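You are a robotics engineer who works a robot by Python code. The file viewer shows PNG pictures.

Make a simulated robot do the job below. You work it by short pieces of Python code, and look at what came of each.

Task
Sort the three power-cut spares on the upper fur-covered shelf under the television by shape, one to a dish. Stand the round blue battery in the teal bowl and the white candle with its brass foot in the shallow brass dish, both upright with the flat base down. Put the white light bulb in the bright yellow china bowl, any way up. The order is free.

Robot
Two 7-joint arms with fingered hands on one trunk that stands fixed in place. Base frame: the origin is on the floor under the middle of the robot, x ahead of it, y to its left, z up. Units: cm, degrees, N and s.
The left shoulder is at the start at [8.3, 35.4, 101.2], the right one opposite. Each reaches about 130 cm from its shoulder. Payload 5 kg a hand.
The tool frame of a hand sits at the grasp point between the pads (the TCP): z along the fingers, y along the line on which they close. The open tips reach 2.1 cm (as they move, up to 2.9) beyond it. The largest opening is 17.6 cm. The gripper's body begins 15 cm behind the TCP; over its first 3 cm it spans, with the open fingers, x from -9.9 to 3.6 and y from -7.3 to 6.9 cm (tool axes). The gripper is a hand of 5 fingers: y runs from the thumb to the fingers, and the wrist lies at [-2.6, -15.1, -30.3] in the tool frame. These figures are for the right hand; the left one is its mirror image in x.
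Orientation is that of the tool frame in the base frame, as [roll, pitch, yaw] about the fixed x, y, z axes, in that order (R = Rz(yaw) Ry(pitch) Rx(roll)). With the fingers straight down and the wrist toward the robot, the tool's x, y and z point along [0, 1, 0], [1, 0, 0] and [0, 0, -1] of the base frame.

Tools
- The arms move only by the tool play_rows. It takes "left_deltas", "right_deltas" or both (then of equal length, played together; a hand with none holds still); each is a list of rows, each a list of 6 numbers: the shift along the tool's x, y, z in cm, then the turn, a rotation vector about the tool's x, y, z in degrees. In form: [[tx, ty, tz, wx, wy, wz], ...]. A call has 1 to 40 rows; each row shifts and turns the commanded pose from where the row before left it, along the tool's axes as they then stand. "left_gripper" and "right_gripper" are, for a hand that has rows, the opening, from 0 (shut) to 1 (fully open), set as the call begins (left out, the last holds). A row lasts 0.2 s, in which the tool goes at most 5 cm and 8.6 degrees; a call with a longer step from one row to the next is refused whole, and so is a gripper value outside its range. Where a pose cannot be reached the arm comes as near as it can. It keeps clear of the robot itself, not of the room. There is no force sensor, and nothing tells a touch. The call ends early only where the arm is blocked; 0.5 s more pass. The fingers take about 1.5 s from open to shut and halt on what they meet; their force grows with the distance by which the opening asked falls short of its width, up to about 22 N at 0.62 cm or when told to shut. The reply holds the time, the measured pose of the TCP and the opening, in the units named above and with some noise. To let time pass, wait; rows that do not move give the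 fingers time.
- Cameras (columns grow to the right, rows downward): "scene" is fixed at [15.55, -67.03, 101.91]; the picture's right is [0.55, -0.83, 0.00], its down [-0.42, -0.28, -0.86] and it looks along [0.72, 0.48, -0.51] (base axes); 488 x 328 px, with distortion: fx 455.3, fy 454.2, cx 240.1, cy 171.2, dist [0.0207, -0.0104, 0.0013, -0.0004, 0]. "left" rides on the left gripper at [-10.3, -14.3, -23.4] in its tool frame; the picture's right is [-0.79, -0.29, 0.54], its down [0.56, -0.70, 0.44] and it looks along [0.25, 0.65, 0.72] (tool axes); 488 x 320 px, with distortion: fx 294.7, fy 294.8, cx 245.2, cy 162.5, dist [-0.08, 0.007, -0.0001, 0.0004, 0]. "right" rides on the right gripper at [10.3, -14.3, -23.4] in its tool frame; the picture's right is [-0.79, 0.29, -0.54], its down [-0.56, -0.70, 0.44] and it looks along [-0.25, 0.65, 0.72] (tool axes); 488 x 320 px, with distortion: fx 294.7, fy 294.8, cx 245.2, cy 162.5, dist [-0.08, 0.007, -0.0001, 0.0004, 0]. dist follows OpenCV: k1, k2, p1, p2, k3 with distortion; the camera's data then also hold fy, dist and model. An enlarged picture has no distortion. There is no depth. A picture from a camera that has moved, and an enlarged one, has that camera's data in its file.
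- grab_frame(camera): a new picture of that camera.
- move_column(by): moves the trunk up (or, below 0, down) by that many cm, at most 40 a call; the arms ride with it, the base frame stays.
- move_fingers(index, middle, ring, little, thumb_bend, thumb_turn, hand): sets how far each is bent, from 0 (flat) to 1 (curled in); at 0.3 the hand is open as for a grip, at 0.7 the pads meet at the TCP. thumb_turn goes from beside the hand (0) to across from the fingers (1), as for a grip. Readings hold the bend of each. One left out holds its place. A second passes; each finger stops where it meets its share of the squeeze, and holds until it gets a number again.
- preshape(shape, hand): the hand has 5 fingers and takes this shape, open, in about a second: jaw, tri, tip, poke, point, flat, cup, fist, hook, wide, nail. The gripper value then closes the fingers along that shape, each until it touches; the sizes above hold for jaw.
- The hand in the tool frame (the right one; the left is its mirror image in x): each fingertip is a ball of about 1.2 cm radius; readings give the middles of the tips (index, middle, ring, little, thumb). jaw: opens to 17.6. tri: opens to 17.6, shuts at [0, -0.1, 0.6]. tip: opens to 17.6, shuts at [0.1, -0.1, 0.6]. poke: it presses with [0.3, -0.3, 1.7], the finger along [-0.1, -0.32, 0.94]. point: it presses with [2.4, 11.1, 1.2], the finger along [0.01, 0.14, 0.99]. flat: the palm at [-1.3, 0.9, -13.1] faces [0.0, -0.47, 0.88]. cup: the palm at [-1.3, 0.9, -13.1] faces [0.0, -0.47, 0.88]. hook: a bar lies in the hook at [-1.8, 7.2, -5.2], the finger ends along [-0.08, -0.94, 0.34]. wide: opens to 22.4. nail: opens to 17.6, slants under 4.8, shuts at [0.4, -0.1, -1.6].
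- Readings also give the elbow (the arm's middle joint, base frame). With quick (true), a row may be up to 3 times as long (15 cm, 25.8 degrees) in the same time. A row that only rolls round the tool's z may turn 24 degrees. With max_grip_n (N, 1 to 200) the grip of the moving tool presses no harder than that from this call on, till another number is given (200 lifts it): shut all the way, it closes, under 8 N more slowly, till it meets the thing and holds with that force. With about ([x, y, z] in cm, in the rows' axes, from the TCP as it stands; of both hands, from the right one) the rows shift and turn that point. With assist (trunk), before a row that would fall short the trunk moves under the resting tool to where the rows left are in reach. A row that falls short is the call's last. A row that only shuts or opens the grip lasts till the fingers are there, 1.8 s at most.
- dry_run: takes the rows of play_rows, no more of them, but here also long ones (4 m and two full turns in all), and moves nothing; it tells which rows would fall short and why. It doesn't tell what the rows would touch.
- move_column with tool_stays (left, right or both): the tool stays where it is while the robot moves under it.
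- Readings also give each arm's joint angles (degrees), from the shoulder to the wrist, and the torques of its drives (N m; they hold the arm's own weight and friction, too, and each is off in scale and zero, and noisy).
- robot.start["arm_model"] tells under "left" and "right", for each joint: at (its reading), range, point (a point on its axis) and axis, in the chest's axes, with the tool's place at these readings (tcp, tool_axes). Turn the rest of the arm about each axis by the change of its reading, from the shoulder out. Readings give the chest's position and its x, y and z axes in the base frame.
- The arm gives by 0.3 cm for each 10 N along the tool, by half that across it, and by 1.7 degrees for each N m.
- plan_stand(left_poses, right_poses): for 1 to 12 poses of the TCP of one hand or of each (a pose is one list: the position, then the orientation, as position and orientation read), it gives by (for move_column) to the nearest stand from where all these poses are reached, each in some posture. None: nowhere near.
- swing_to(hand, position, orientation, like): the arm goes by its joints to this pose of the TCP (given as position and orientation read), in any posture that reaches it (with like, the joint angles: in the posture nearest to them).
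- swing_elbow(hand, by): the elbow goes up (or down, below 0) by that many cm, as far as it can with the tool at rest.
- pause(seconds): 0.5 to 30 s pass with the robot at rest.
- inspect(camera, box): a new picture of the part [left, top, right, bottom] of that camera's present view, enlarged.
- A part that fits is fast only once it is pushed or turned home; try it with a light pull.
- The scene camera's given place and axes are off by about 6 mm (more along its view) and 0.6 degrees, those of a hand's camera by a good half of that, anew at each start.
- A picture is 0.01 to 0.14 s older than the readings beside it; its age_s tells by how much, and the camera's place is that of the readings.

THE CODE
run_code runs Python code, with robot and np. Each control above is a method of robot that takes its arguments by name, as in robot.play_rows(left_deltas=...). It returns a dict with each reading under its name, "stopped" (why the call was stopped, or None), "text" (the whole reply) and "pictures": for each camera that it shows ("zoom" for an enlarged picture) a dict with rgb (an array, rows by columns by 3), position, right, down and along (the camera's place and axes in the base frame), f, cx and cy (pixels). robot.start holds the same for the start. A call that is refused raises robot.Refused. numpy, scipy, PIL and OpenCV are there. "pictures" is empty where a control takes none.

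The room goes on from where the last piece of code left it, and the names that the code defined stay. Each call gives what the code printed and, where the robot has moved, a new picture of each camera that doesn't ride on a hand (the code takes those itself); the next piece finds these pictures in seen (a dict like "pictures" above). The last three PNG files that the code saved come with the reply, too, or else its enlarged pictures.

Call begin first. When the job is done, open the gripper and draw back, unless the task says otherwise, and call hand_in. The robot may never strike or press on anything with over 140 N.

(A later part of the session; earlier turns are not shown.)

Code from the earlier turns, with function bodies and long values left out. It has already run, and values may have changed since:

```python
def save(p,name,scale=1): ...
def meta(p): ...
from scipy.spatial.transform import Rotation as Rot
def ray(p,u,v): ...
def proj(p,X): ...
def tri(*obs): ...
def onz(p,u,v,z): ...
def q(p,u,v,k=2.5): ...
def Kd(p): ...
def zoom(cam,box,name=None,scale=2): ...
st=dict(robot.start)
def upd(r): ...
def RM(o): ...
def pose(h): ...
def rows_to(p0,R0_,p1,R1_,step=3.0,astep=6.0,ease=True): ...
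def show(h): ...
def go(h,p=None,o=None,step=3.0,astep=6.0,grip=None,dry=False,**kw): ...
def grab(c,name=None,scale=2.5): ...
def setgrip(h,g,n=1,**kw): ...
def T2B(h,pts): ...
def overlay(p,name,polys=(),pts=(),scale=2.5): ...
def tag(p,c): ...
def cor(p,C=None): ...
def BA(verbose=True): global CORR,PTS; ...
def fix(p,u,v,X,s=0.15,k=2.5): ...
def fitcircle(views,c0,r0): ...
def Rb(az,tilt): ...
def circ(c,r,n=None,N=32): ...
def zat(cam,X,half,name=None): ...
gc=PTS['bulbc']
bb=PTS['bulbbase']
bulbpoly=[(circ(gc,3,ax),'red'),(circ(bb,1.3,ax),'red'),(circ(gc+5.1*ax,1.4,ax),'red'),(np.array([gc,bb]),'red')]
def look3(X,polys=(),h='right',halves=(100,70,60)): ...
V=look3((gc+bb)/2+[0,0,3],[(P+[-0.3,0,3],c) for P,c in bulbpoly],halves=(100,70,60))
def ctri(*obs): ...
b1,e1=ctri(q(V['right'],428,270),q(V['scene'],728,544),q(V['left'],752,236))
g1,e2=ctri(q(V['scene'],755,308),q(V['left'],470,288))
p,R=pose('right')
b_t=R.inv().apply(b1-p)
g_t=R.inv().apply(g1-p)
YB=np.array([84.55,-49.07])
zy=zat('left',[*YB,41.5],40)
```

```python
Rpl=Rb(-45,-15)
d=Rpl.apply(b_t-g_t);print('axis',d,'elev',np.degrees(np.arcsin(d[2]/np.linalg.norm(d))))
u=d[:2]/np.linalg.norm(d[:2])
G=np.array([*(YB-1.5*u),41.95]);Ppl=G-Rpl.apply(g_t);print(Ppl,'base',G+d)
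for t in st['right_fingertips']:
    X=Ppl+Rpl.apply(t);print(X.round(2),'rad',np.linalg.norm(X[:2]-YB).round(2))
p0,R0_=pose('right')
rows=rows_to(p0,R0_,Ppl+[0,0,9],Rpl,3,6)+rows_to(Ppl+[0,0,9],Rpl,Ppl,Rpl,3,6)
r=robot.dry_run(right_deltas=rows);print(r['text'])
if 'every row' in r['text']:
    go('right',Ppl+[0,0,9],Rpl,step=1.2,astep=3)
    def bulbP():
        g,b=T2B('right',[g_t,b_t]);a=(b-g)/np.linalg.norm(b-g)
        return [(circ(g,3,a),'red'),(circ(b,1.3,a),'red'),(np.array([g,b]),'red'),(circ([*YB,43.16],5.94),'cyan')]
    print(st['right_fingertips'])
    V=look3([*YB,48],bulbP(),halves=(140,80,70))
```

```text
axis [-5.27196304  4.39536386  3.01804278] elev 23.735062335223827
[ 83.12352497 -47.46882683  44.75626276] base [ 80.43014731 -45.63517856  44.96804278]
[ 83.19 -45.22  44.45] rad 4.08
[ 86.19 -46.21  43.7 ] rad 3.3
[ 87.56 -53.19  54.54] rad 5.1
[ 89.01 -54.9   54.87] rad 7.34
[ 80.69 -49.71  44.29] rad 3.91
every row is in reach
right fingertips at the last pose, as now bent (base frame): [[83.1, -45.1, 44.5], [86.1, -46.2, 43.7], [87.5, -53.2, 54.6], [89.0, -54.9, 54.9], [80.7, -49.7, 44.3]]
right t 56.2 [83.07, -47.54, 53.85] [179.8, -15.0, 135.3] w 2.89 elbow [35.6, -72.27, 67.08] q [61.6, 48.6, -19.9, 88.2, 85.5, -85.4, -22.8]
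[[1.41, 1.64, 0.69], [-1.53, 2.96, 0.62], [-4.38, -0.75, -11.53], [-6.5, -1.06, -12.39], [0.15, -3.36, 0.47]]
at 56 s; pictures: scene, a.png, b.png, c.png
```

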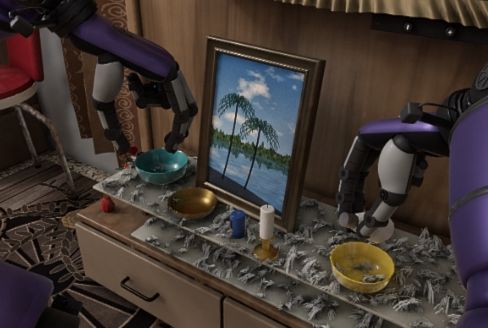

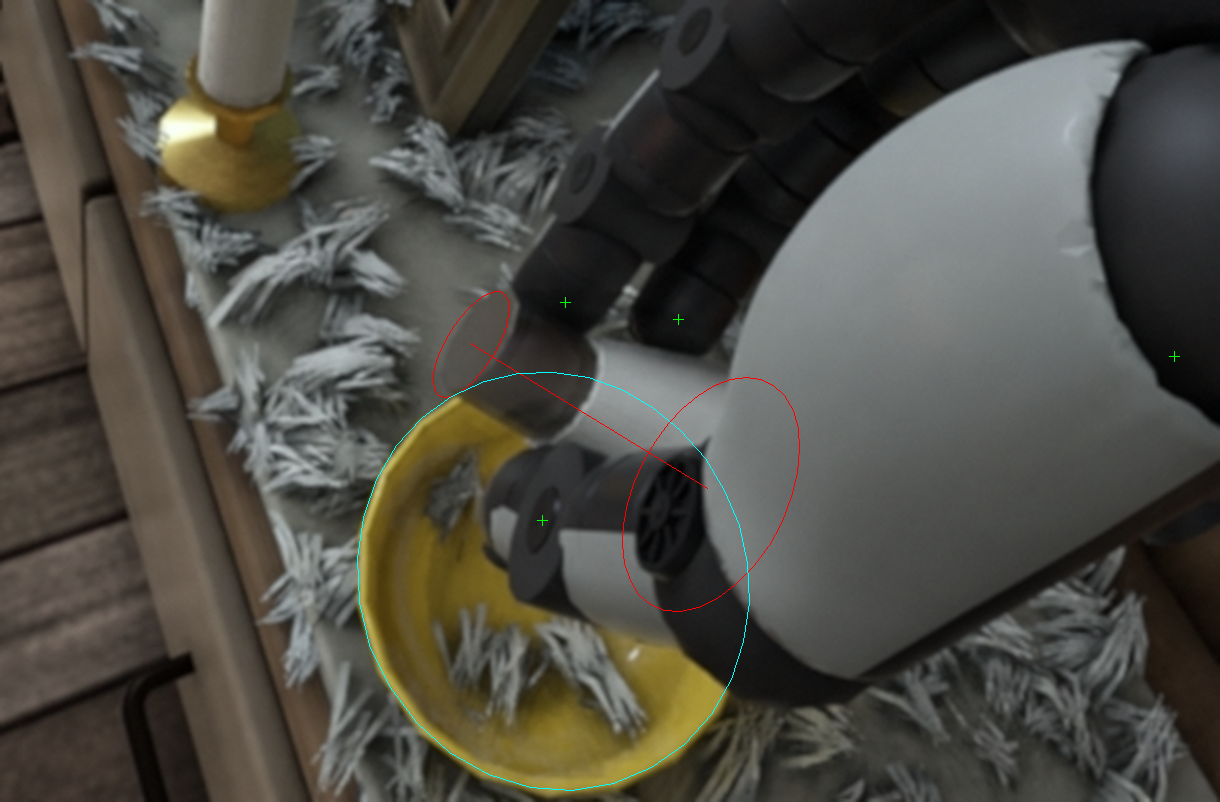

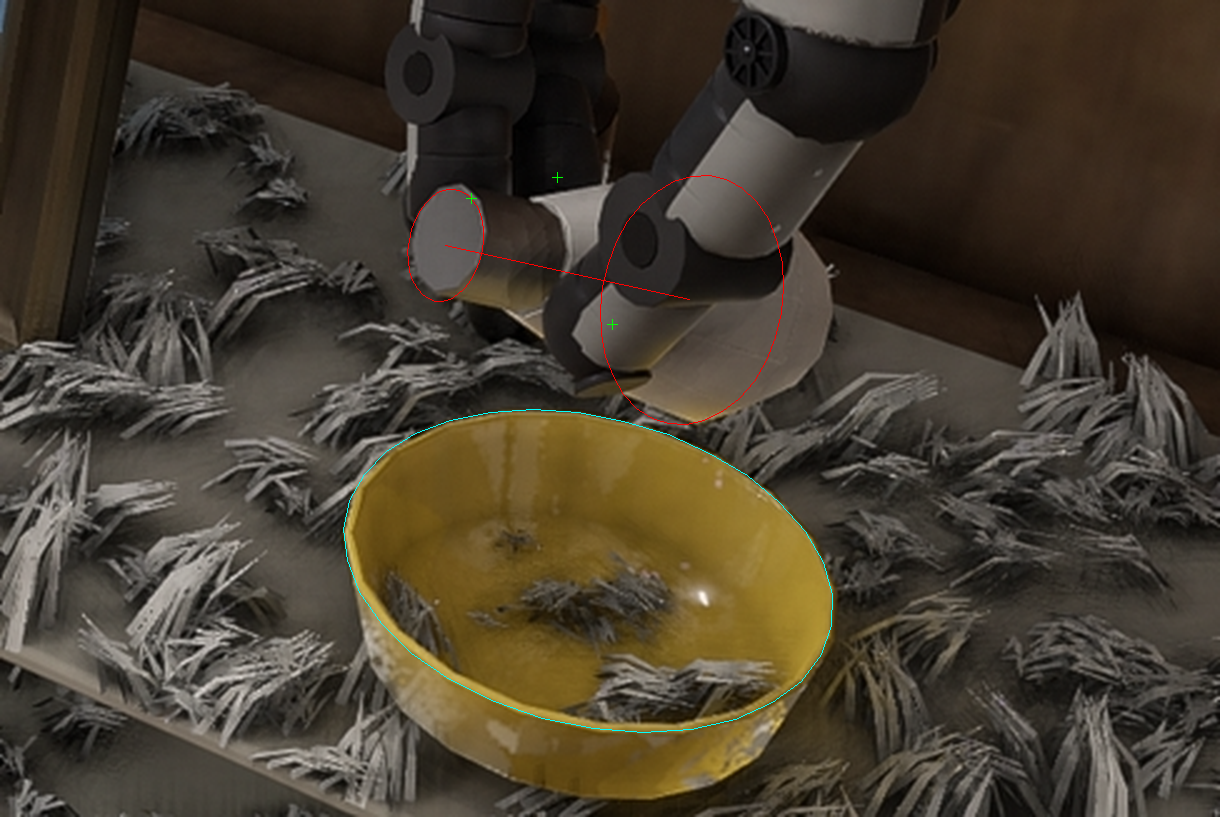

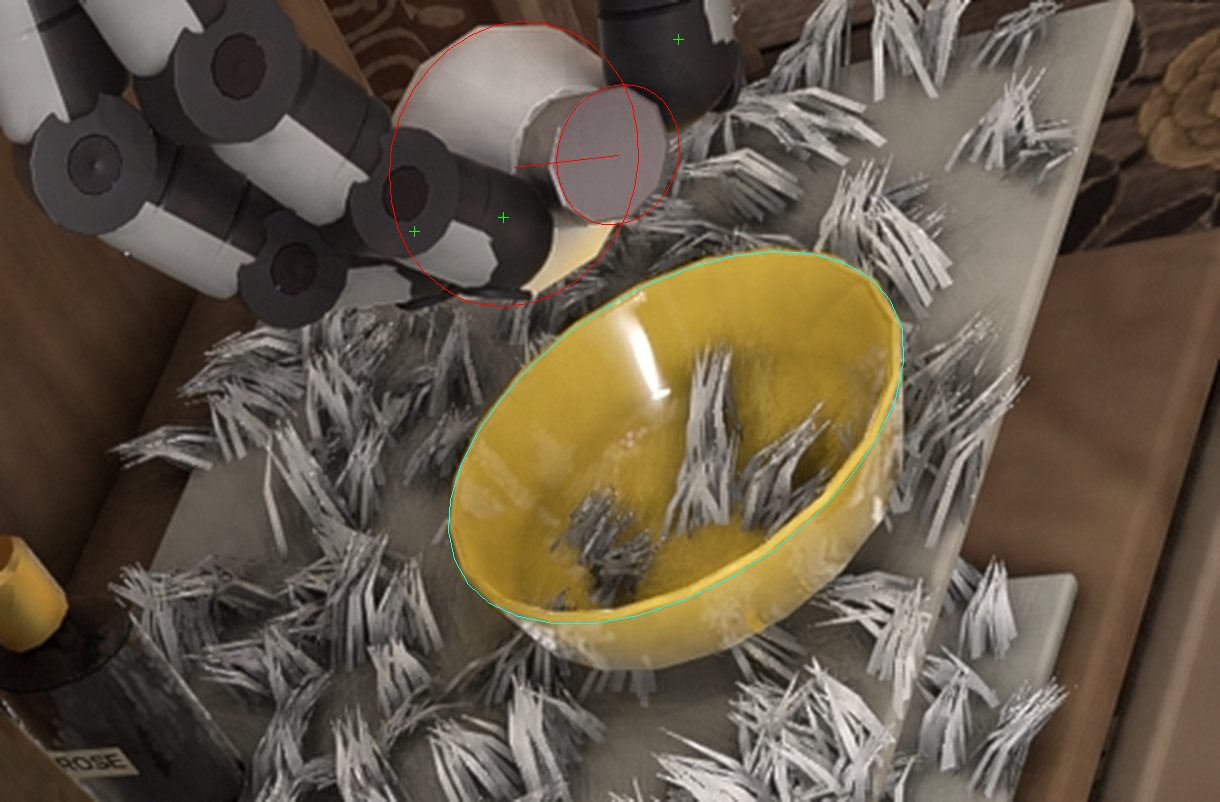

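```python
def on_tool_x(pic,u,v,h,xt):
    _,uu,vv=q(pic,u,v);o,r=ray(cor(pic),uu,vv);p,R=pose(h);o=R.inv().apply(o-p);r=R.inv().apply(r)
    return o+r*(xt-o[0])/r[0]
dipM=on_tool_x(V['left'],295,268,'right',-0.55);pipM=on_tool_x(V['left'],95,163,'right',-0.6)
dipI=on_tool_x(V['left'],405,193,'right',2.6);pipI=on_tool_x(V['left'],238,66,'right',2.8)
print(dipM,pipM,dipI,pipI)
for t in (dipM-[1,0,0],dipM-[2,0,0],dipI-[1,0,0]):
    X=Ppl+Rpl.apply(t);print(X.round(2),'rad',np.linalg.norm(X[:2]-YB).round(2))
go('right',Ppl+[0,0,1.3],Rpl,step=1.0)
V=look3([*YB,44],bulbP(),halves=(110,60,55))
```

```text
[-0.55        5.64705403 -0.74247006] [-0.6         7.96412936 -5.246311  ] [ 2.6         3.26212158 -1.41195461] [ 2.8         4.77658073 -5.58877096]
[ 88.31 -44.67  45.07] rad 5.79
[ 88.99 -45.35  44.81] rad 5.79
[ 84.6  -44.33  46.53] rad 4.74
right t 58.9 [83.0, -47.3, 45.97] [179.9, -15.2, 134.8] w 2.91 elbow [34.04, -71.0, 64.26] q [56.7, 47.1, -20.5, 85.9, 83.5, -80.6, -26.9]
at 59 s; pictures: scene, a.png, b.png, c.png
```

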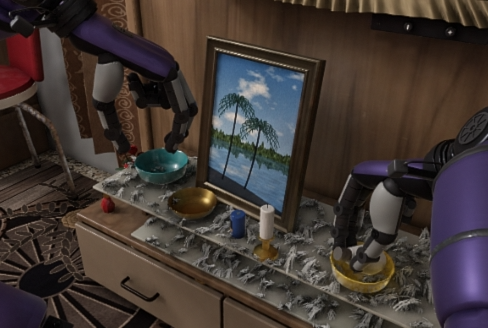

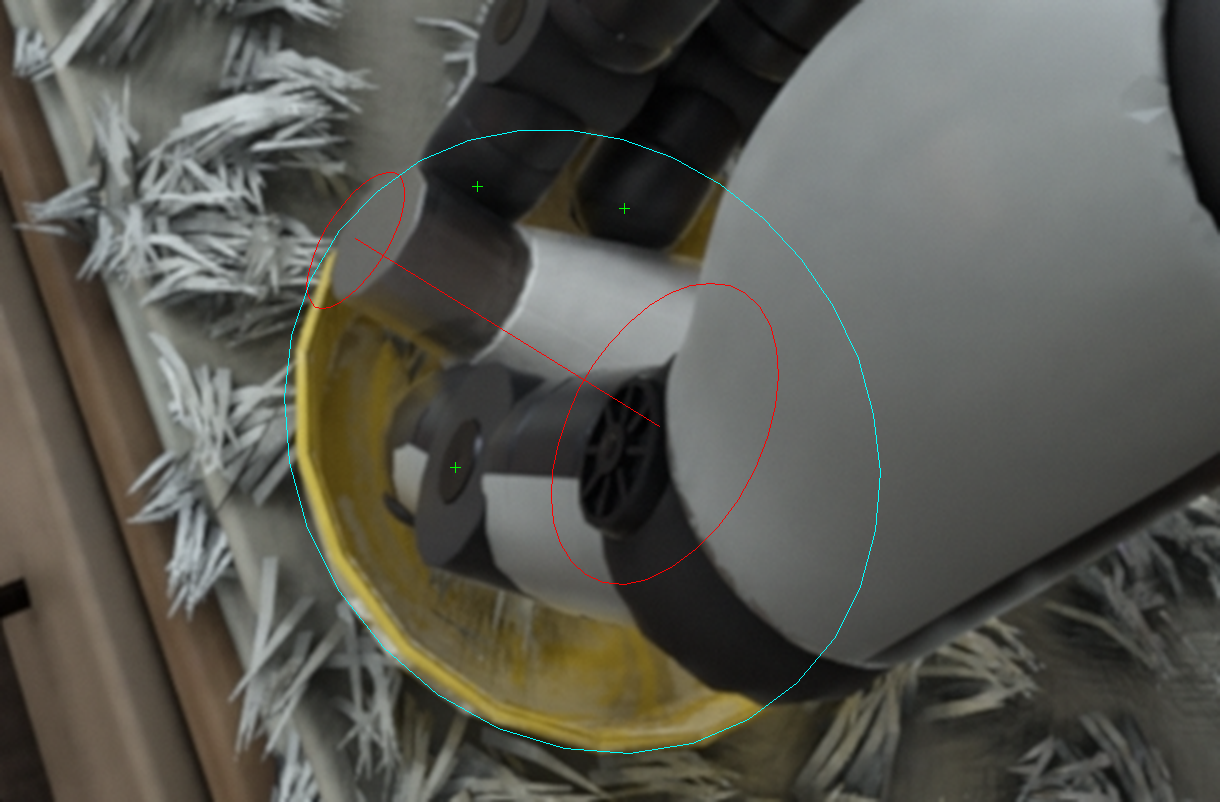

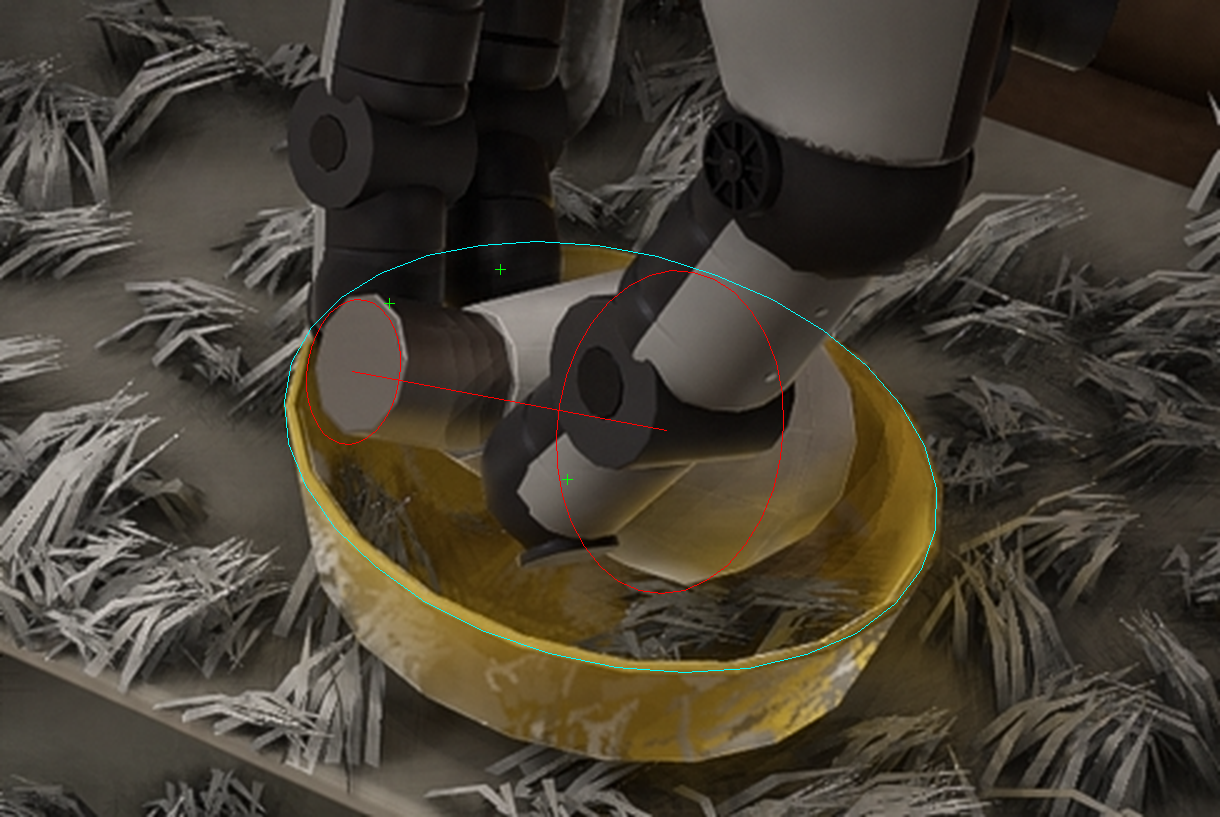

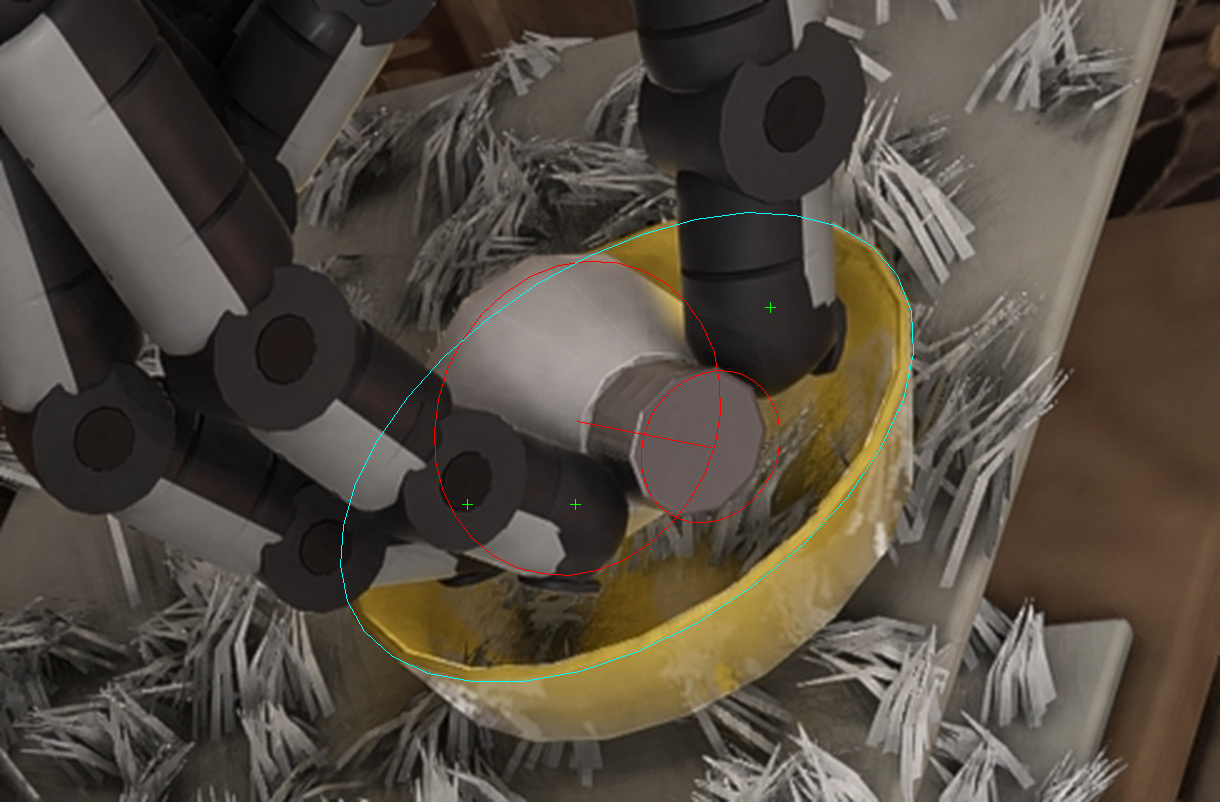

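```python
go('right',Ppl+[0,0,-0.1],Rpl,step=0.3)
print(st['right_fingertips'],st['right_bend'])
V=look3([*YB,43],bulbP(),halves=(0,60,55))
```

```text
right t 60.9 [83.25, -47.61, 44.7] [-179.9, -14.6, 134.8] w 2.78 elbow [33.89, -71.21, 63.89] q [56.2, 46.8, -20.7, 85.1, 82.9, -79.9, -28.0]
[[1.41, 1.64, 0.69], [-1.45, 2.98, 0.68], [-4.41, -0.78, -11.24], [-6.36, -1.08, -12.09], [-0.01, -3.28, 0.5]] [0.67, 0.62, 1.0, 1.0, 0.62, 1.0]
at 61 s; pictures: scene, b.png, c.png
```

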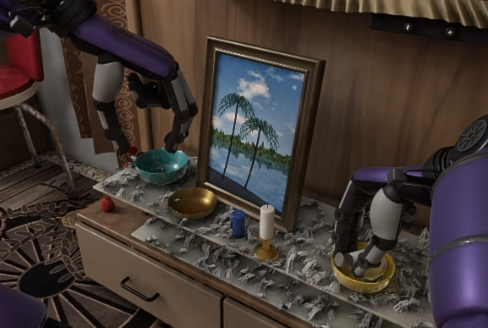

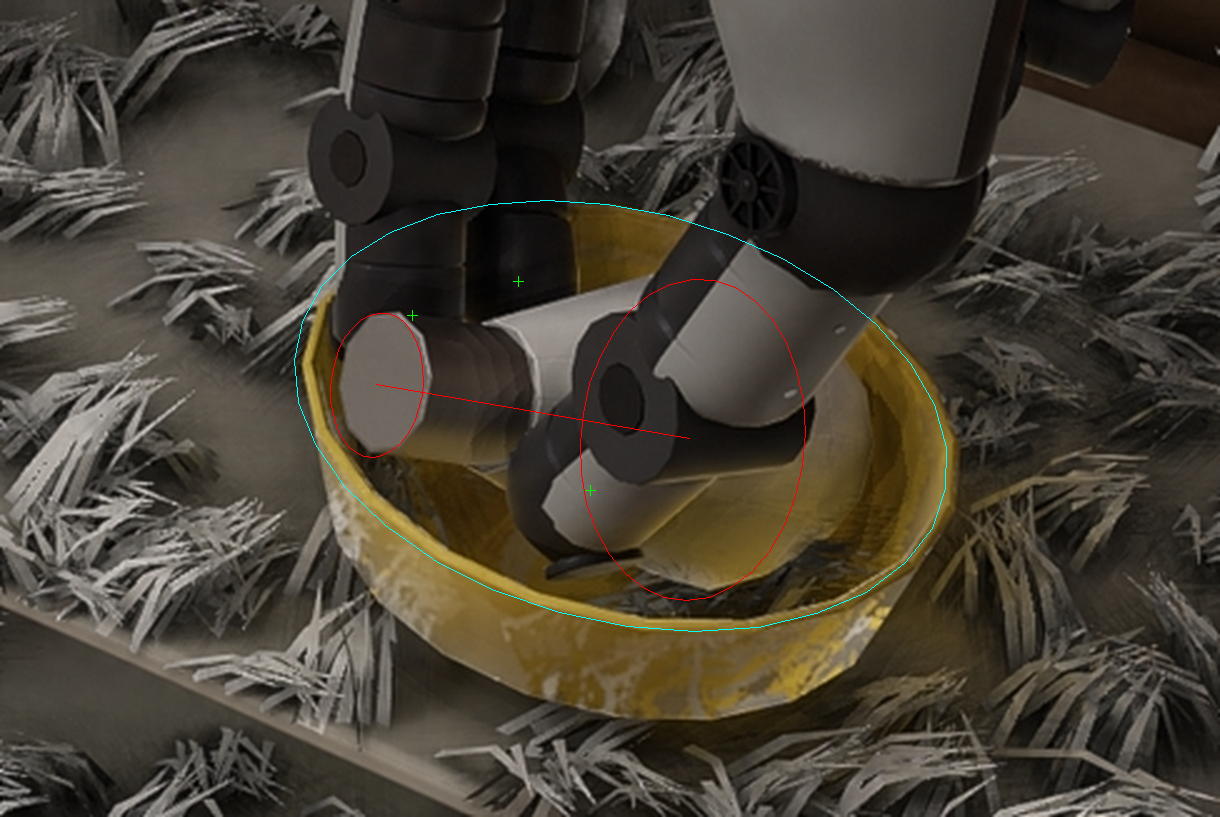

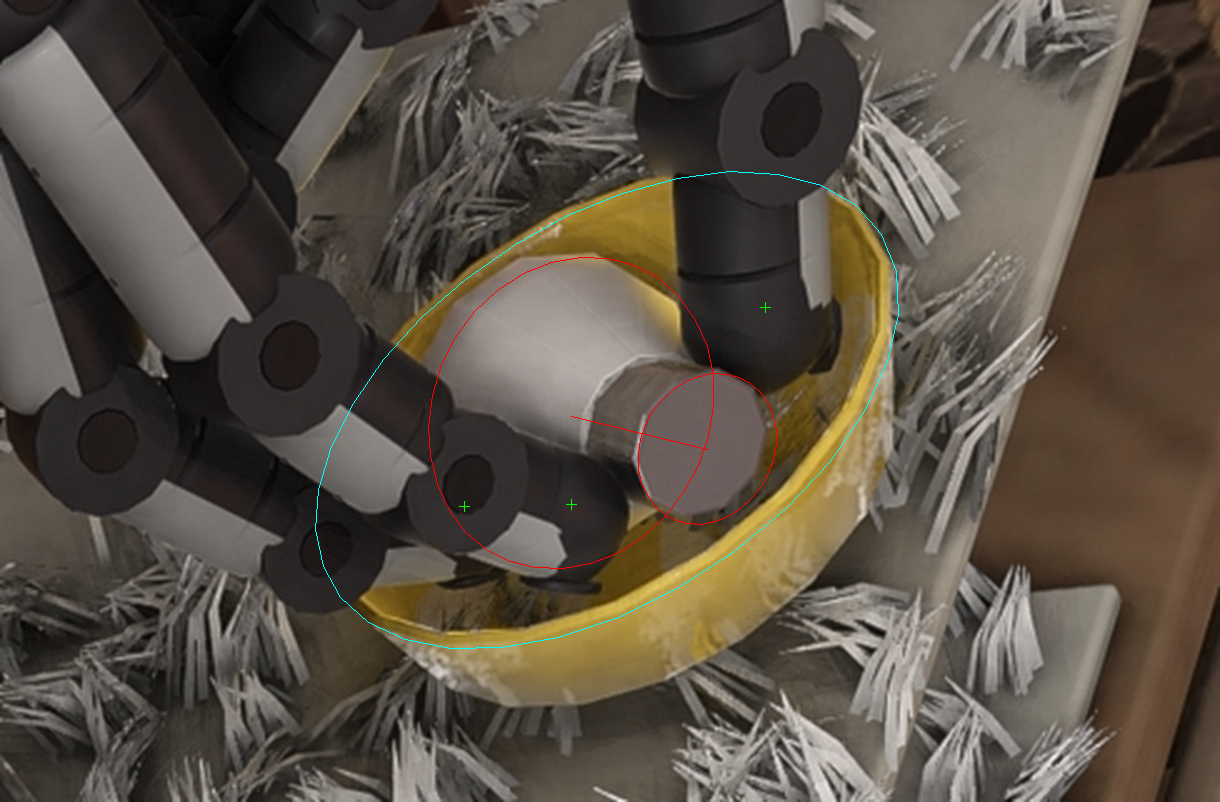

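```python
upd(robot.move_fingers(index=0.61,middle=0.575,thumb_bend=0.575,hand='right'))
upd(robot.pause(seconds=0.8))
print(st['right_fingertips'],st['right_bend'])
V=look3([*YB,43],bulbP(),halves=(0,60,55))
```

```text
[[1.37, 2.92, 0.69], [-1.59, 3.69, 0.64], [-4.41, -0.78, -11.24], [-6.36, -1.08, -12.09], [-0.09, -4.5, 0.59]] [0.62, 0.59, 1.0, 1.0, 0.58, 1.0]
at 63 s; pictures: scene, b.png, c.png
```

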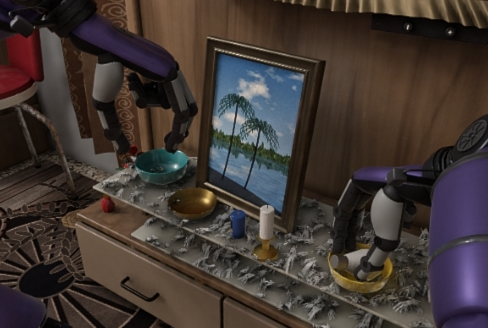

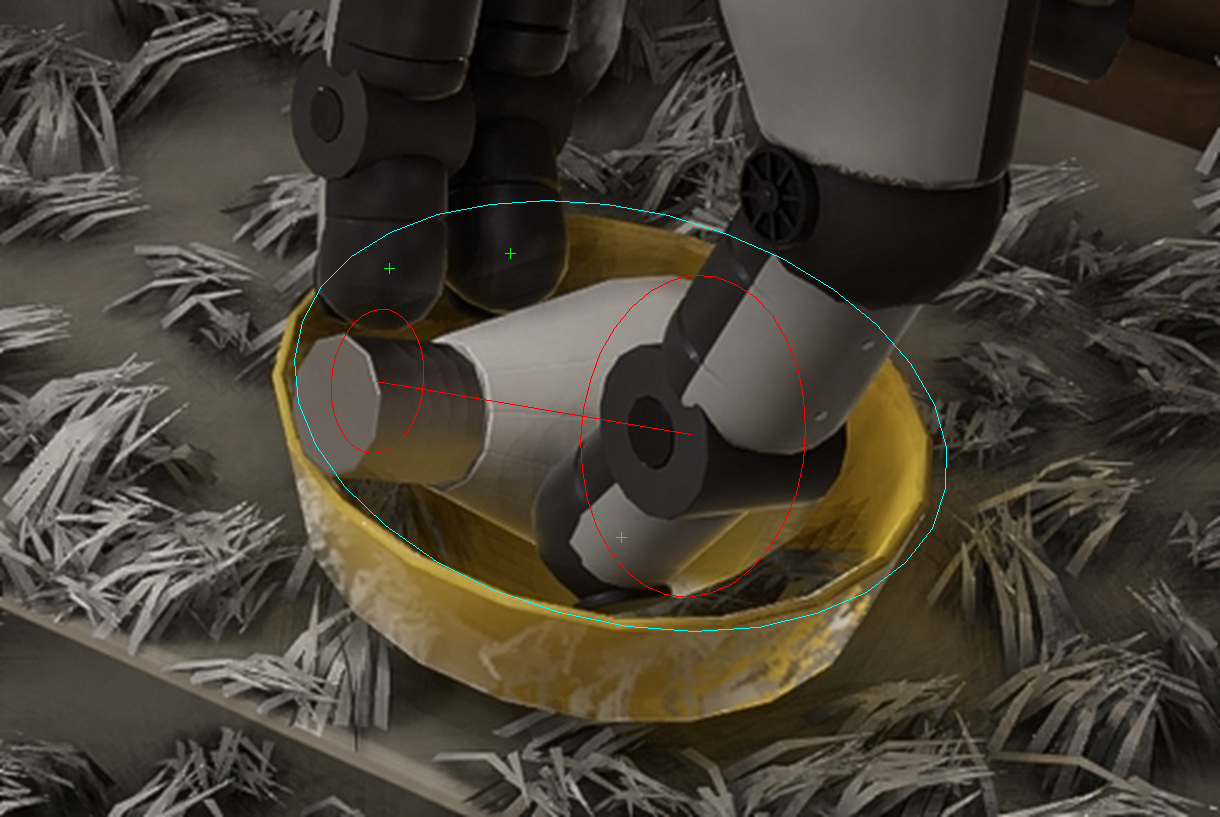

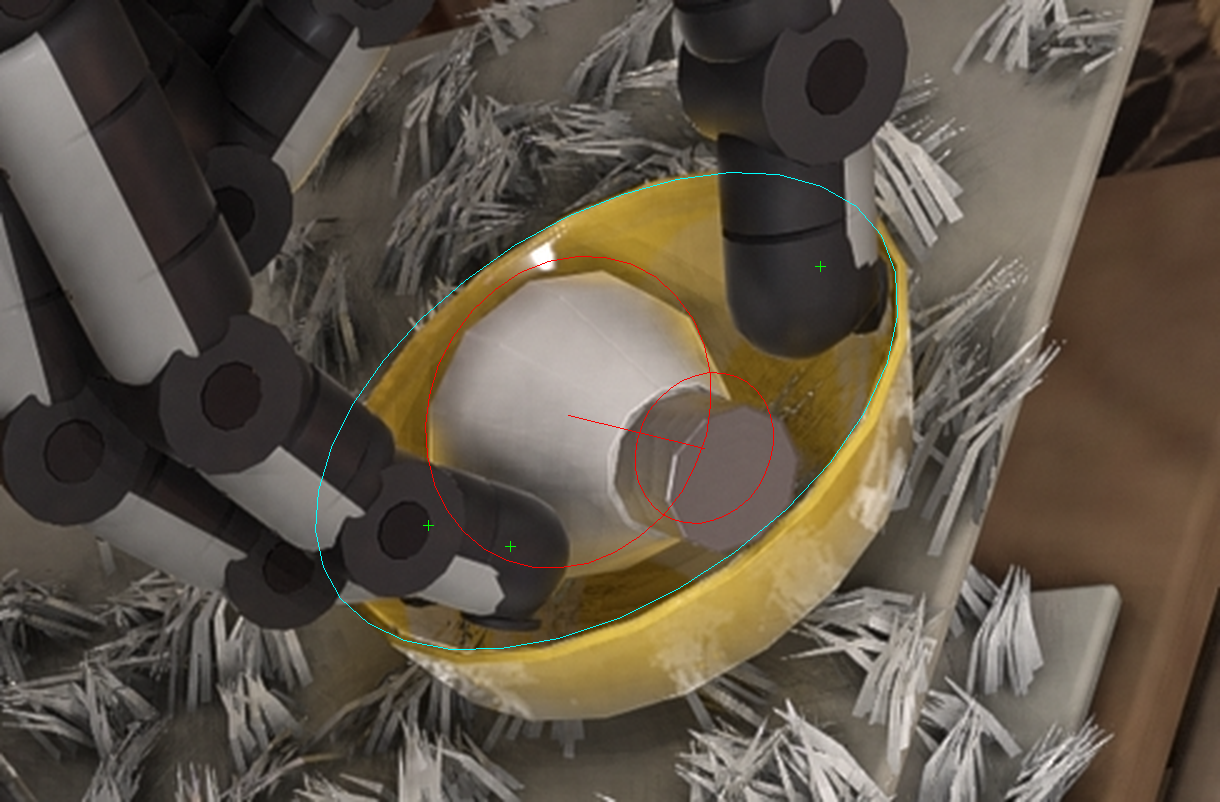

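```python
p,R=pose('right')
go('right',p+[0,0,3],None,step=0.6)
go('right',p+[0,-1,13],None,step=2)
V=look3([*YB,43],[(circ([*YB,43.16],5.94),'cyan')],halves=(90,55,50))
```

```text
right t 65.0 [83.27, -47.67, 47.75] [-179.9, -14.5, 134.9] w 6.05 elbow [34.02, -71.53, 65.0] q [57.8, 47.5, -20.3, 86.4, 83.5, -81.8, -26.1]
right t 67.3 [83.39, -48.68, 57.59] [-179.9, -14.7, 134.8] w 6.02 elbow [36.23, -72.37, 69.17] q [64.6, 49.4, -19.8, 88.0, 86.1, -87.9, -21.5]
at 67 s; pictures: scene, a.png, b.png, c.png
```

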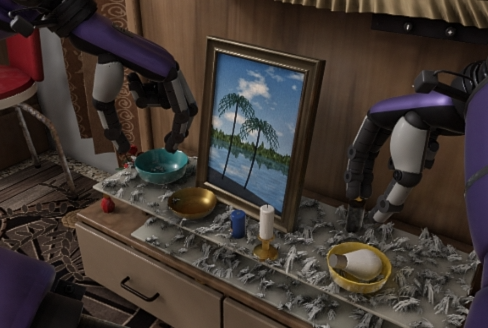

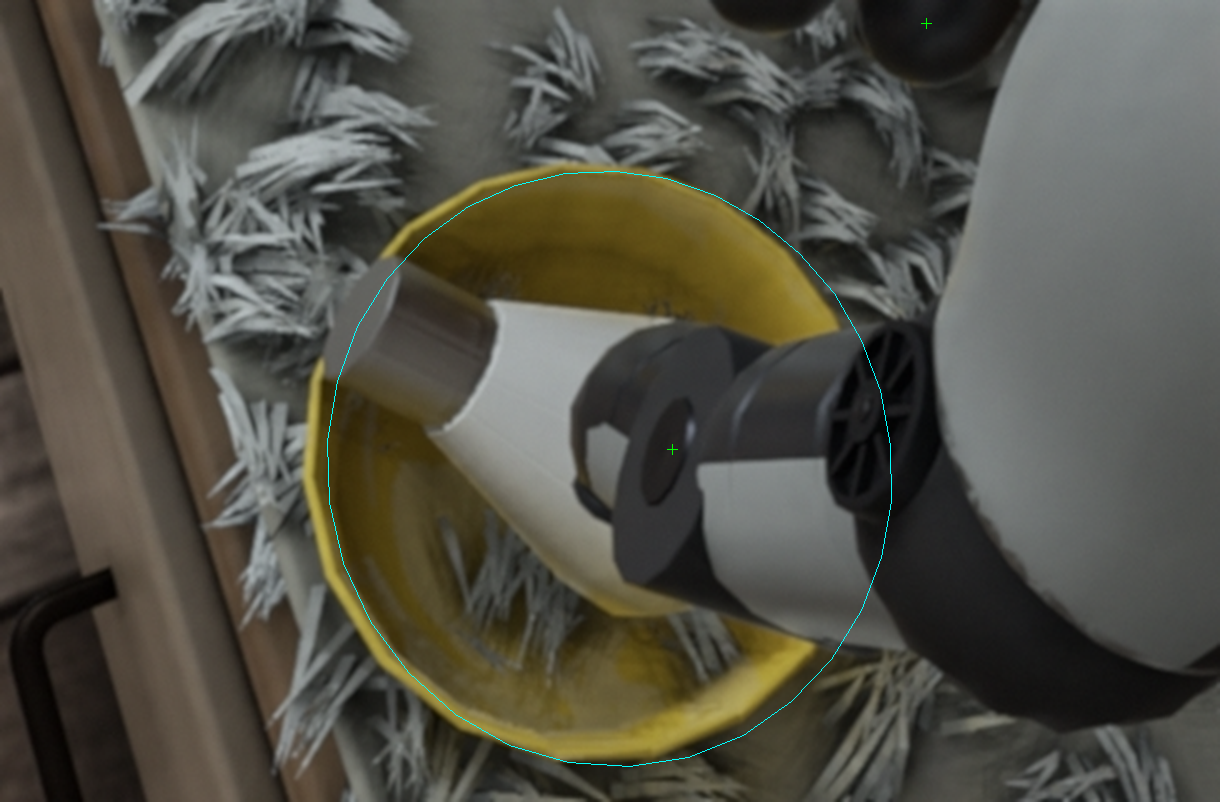

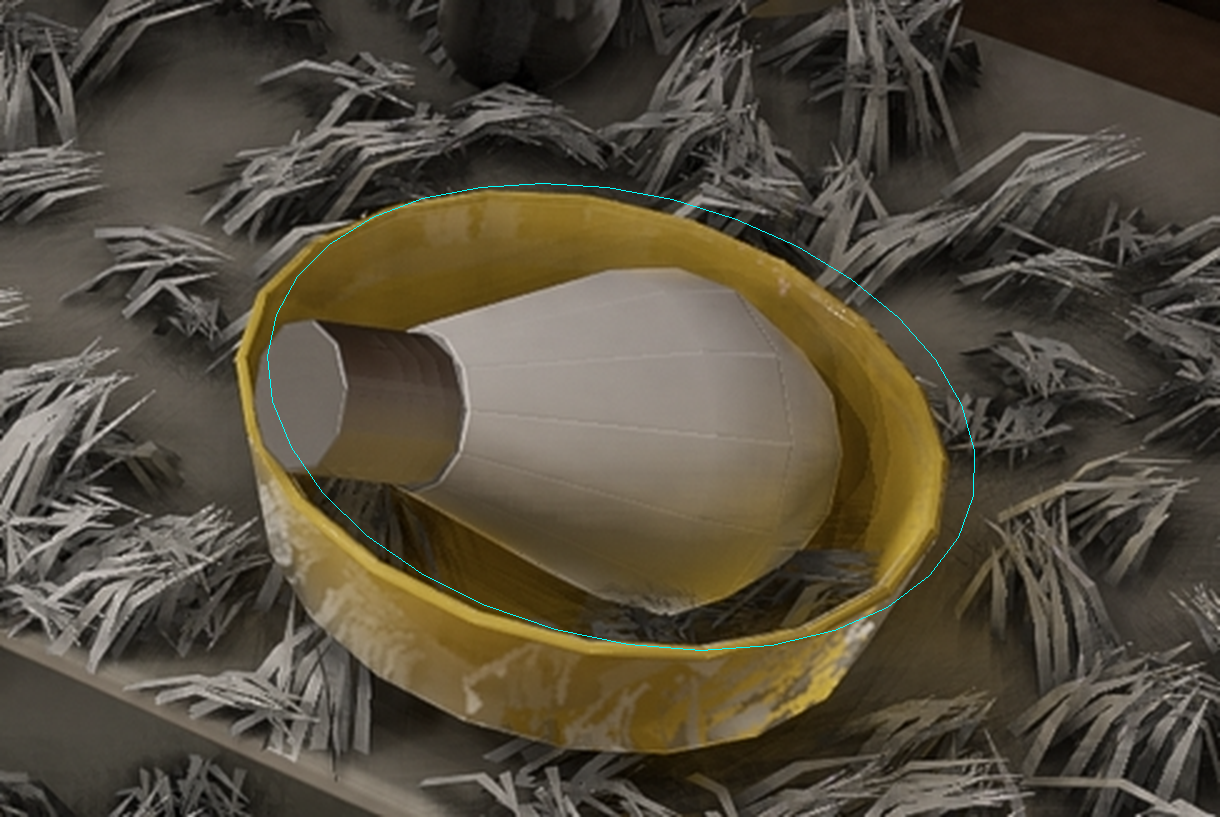

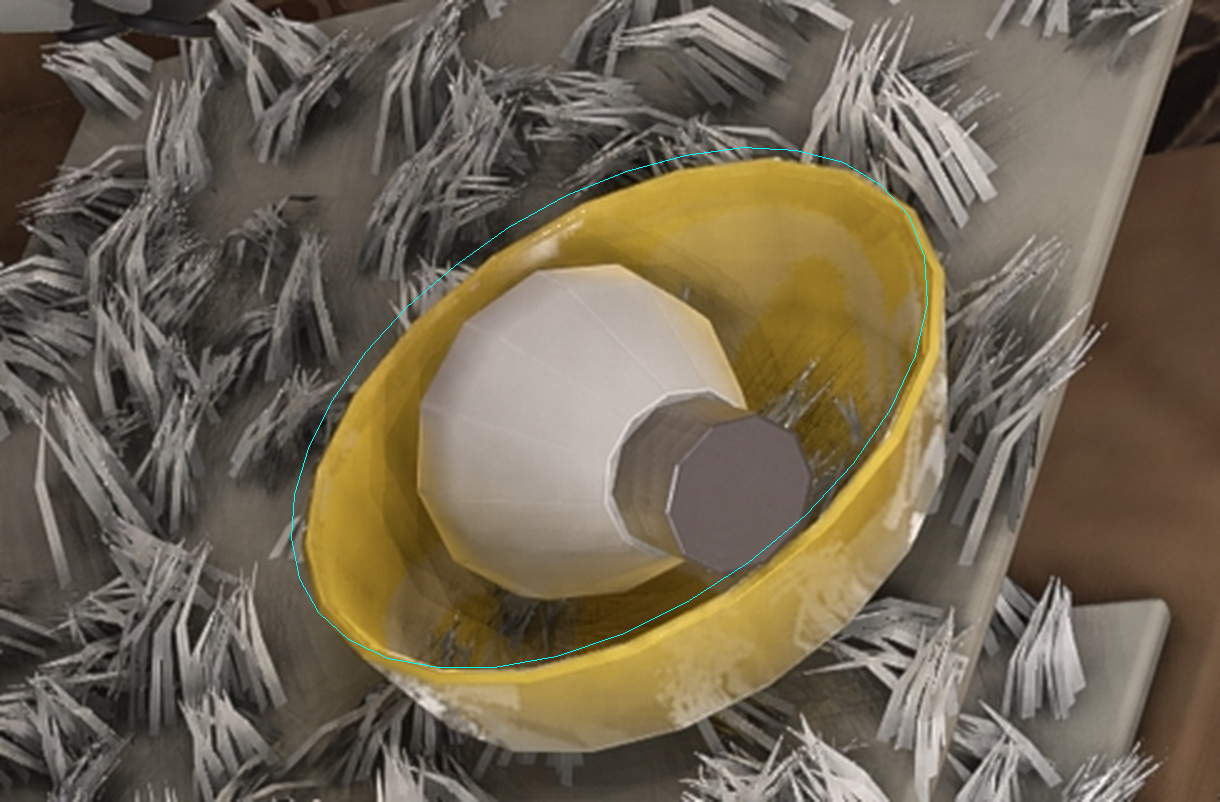

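```python
go('right',[82,-66,61],[165,0,130],step=2.5,astep=5)
BAT=np.array([82.65,-22.02]);CAN=np.array([80.86,-30.18]);TEAL=np.array([91.48,7.91]);BR=np.array([84.13,-8.15])
def dry(h,wps,step=5,astep=10):
    p0,R0_=pose(h);rows=[];idx=[]
    for p1,o in wps:
        R1_=o if isinstance(o,Rot) else RM(o)
        rows+=rows_to(p0,R0_,p1,R1_,step,astep,ease=False);p0,R0_=np.array(p1,float),R1_;idx.append(len(rows))
    r=robot.dry_run(**{h+'_deltas':rows});print(idx,r['text']);return r
for yaw in (100,92):
    o=[168,0,yaw]
    dry('left',[([79,-22,58],o),([82.3,-22,56],o),([82.3,-22,43.5],o),([80,-22,55],o),([80,7,55],[168,0,90]),([91,7.9,55],[168,0,90]),([91,7.9,43.8],[168,0,90])])
```

```text
right t 69.9 [82.02, -65.95, 61.0] [164.9, -0.2, 130.1] w 6.02 elbow [22.78, -79.32, 69.68] q [40.9, 61.0, 4.3, 92.4, 93.5, -72.0, -38.4]
[6, 7, 10, 13, 19, 22, 25] every row is in reach
left fingertips at the last pose, as now bent (base frame): [[95.4, 6.4, 44.0], [95.4, 9.4, 44.0], [87.6, 12.3, 53.0], [87.3, 14.3, 54.0], [86.5, 7.8, 42.4]]
[5, 6, 9, 12, 18, 21, 24] every row is in reach
left fingertips at the last pose, as now bent (base frame): [[95.4, 6.3, 44.0], [95.4, 9.3, 44.0], [87.7, 12.3, 53.0], [87.3, 14.3, 54.0], [86.6, 7.8, 42.3]]
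at 70 s; pictures: scene
```

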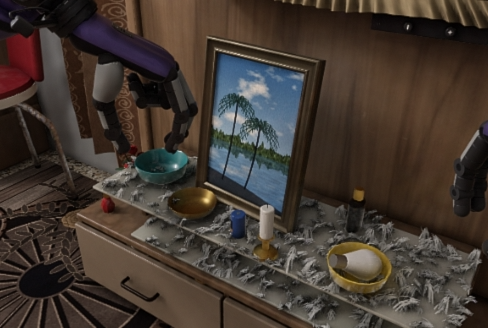

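```python
OB=[168,0,100]
go('left',[76,-20,60],OB,step=2.5,astep=5,grip=0.29)
go('left',[81.5,-22.1,55],OB,step=1.5)
print(st['left_fingertips'])
def cyl(c,z0,z1,r,col='red'): return [(circ([*c,z0],r),col),(circ([*c,z1],r),col),(np.array([[*c,z0],[*c,z1]]),col)]
batP=cyl(BAT,38.65,44.65,1.68)+cyl(CAN,43.4,50.28,1.5,'blue')
V=look3([*BAT,48],batP,h='left',halves=(90,80,110))
```

```text
left t 73.4 [75.89, -19.95, 60.26] [167.8, 0.2, 100.1] w 5.25 elbow [59.31, 24.14, 81.62] q [100.4, -8.3, -85.0, 94.7, 29.4, -111.2, 98.7]
left t 75.7 [81.5, -22.16, 54.79] [168.3, 0.1, 100.1] w 5.25 elbow [58.97, 23.17, 82.94] q [102.3, -10.0, -91.4, 84.1, 32.0, -100.3, 100.2]
[[-1.52, 3.74, 0.67], [1.47, 3.77, 0.68], [4.42, -1.18, -9.74], [6.41, -1.3, -10.86], [-0.03, -3.96, 0.46]]
at 76 s; pictures: scene, a.png, b.png, c.png
```

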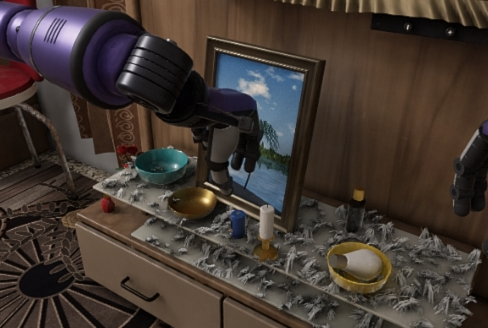

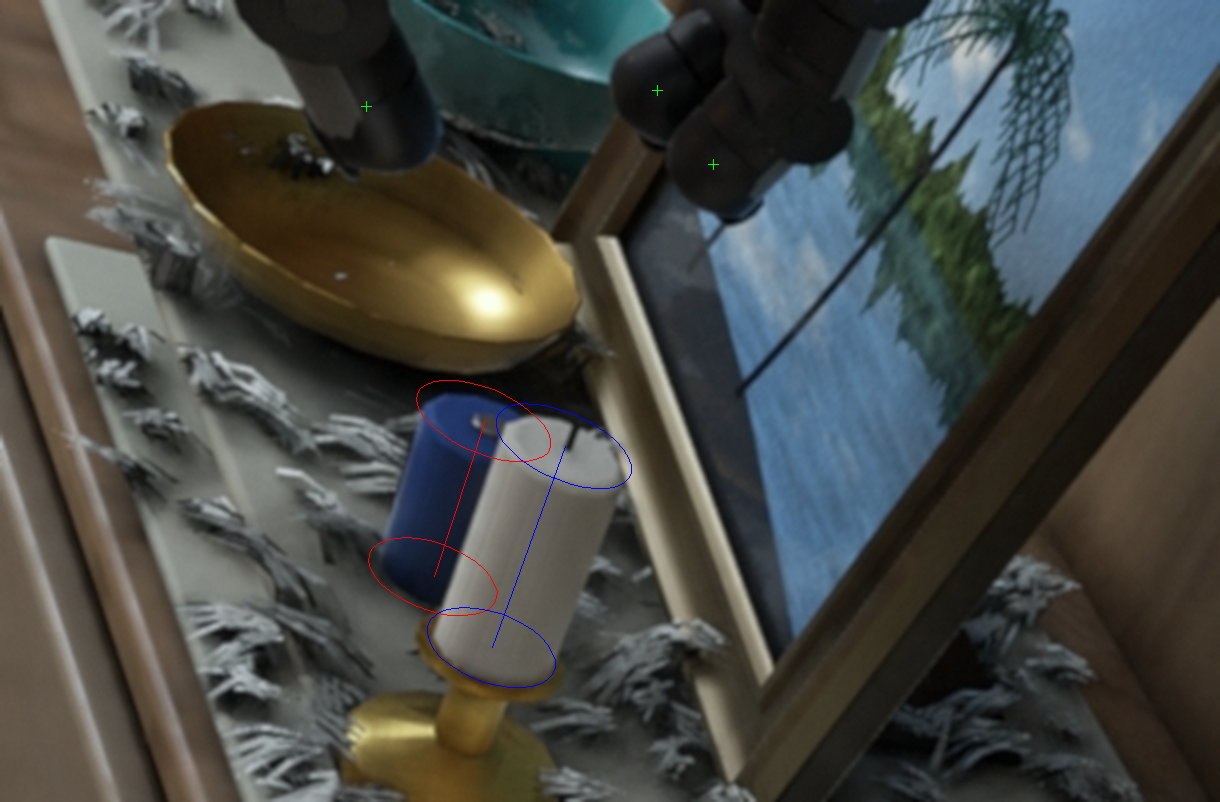

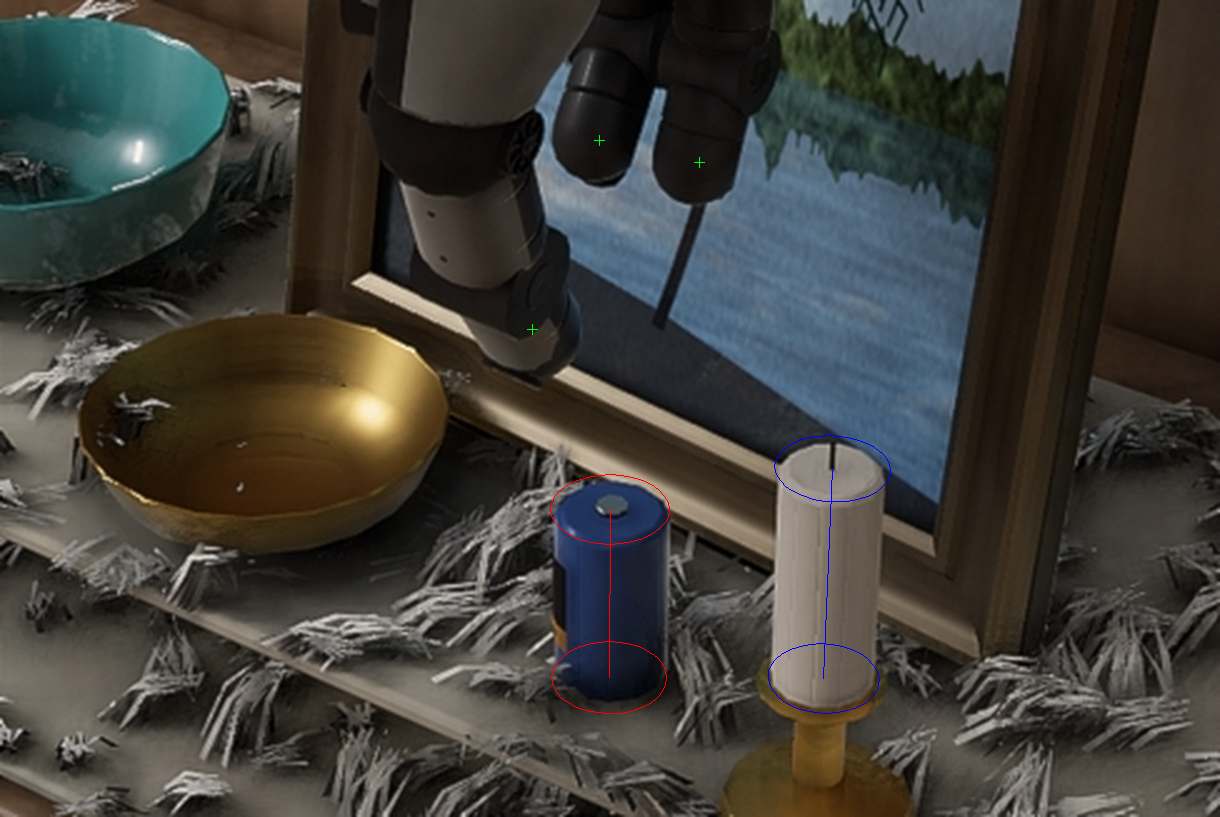

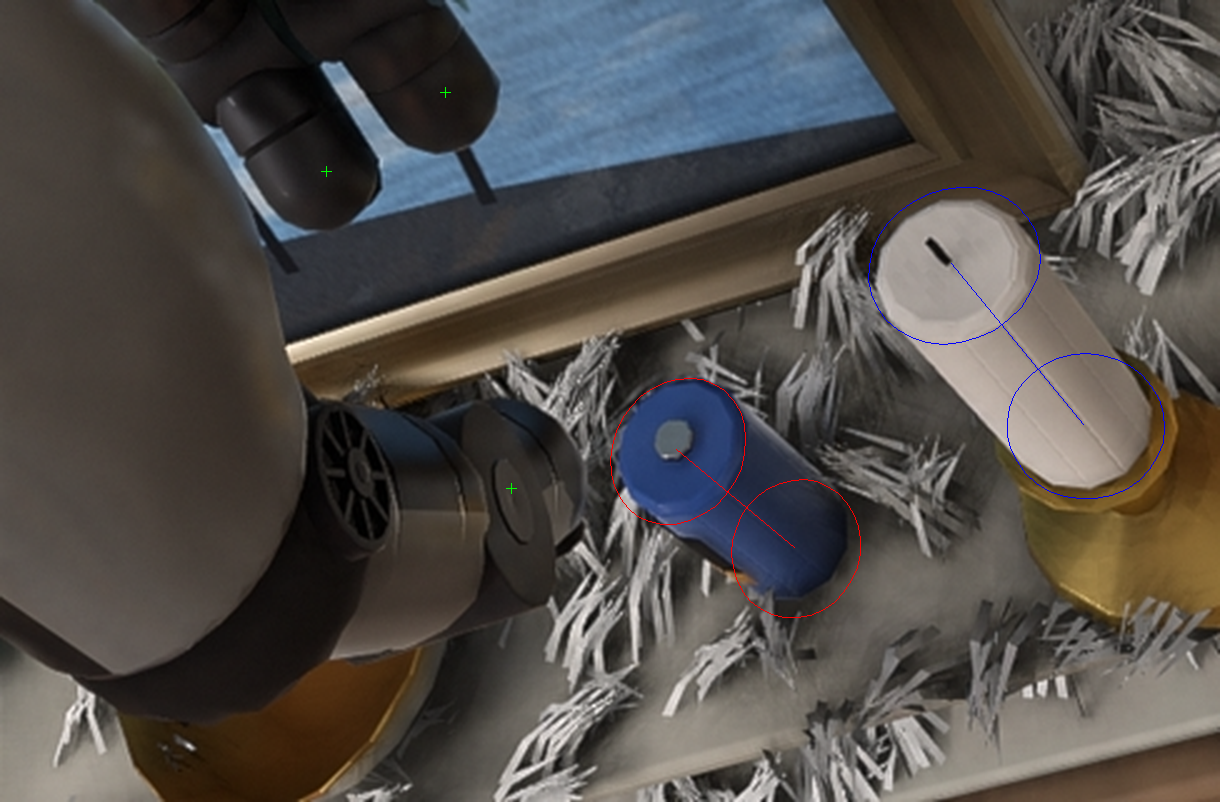

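```python
BAT=np.array([82.73,-22.02]);batP=cyl(BAT,38.85,44.65,1.63)
PB=np.array([82.38,-22.08,43.6])
go('left',PB+[0,0,3.5],OB,step=1.0)
V=look3([85,-22,50],batP,h='left',halves=(90,80,110))
```

```text
left t 78.4 [82.46, -22.01, 47.07] [168.3, 0.1, 100.1] w 5.25 elbow [57.61, 22.77, 77.44] q [95.8, -10.1, -93.0, 80.5, 25.6, -96.8, 99.6]
at 78 s; pictures: scene, a.png, b.png, c.png
```

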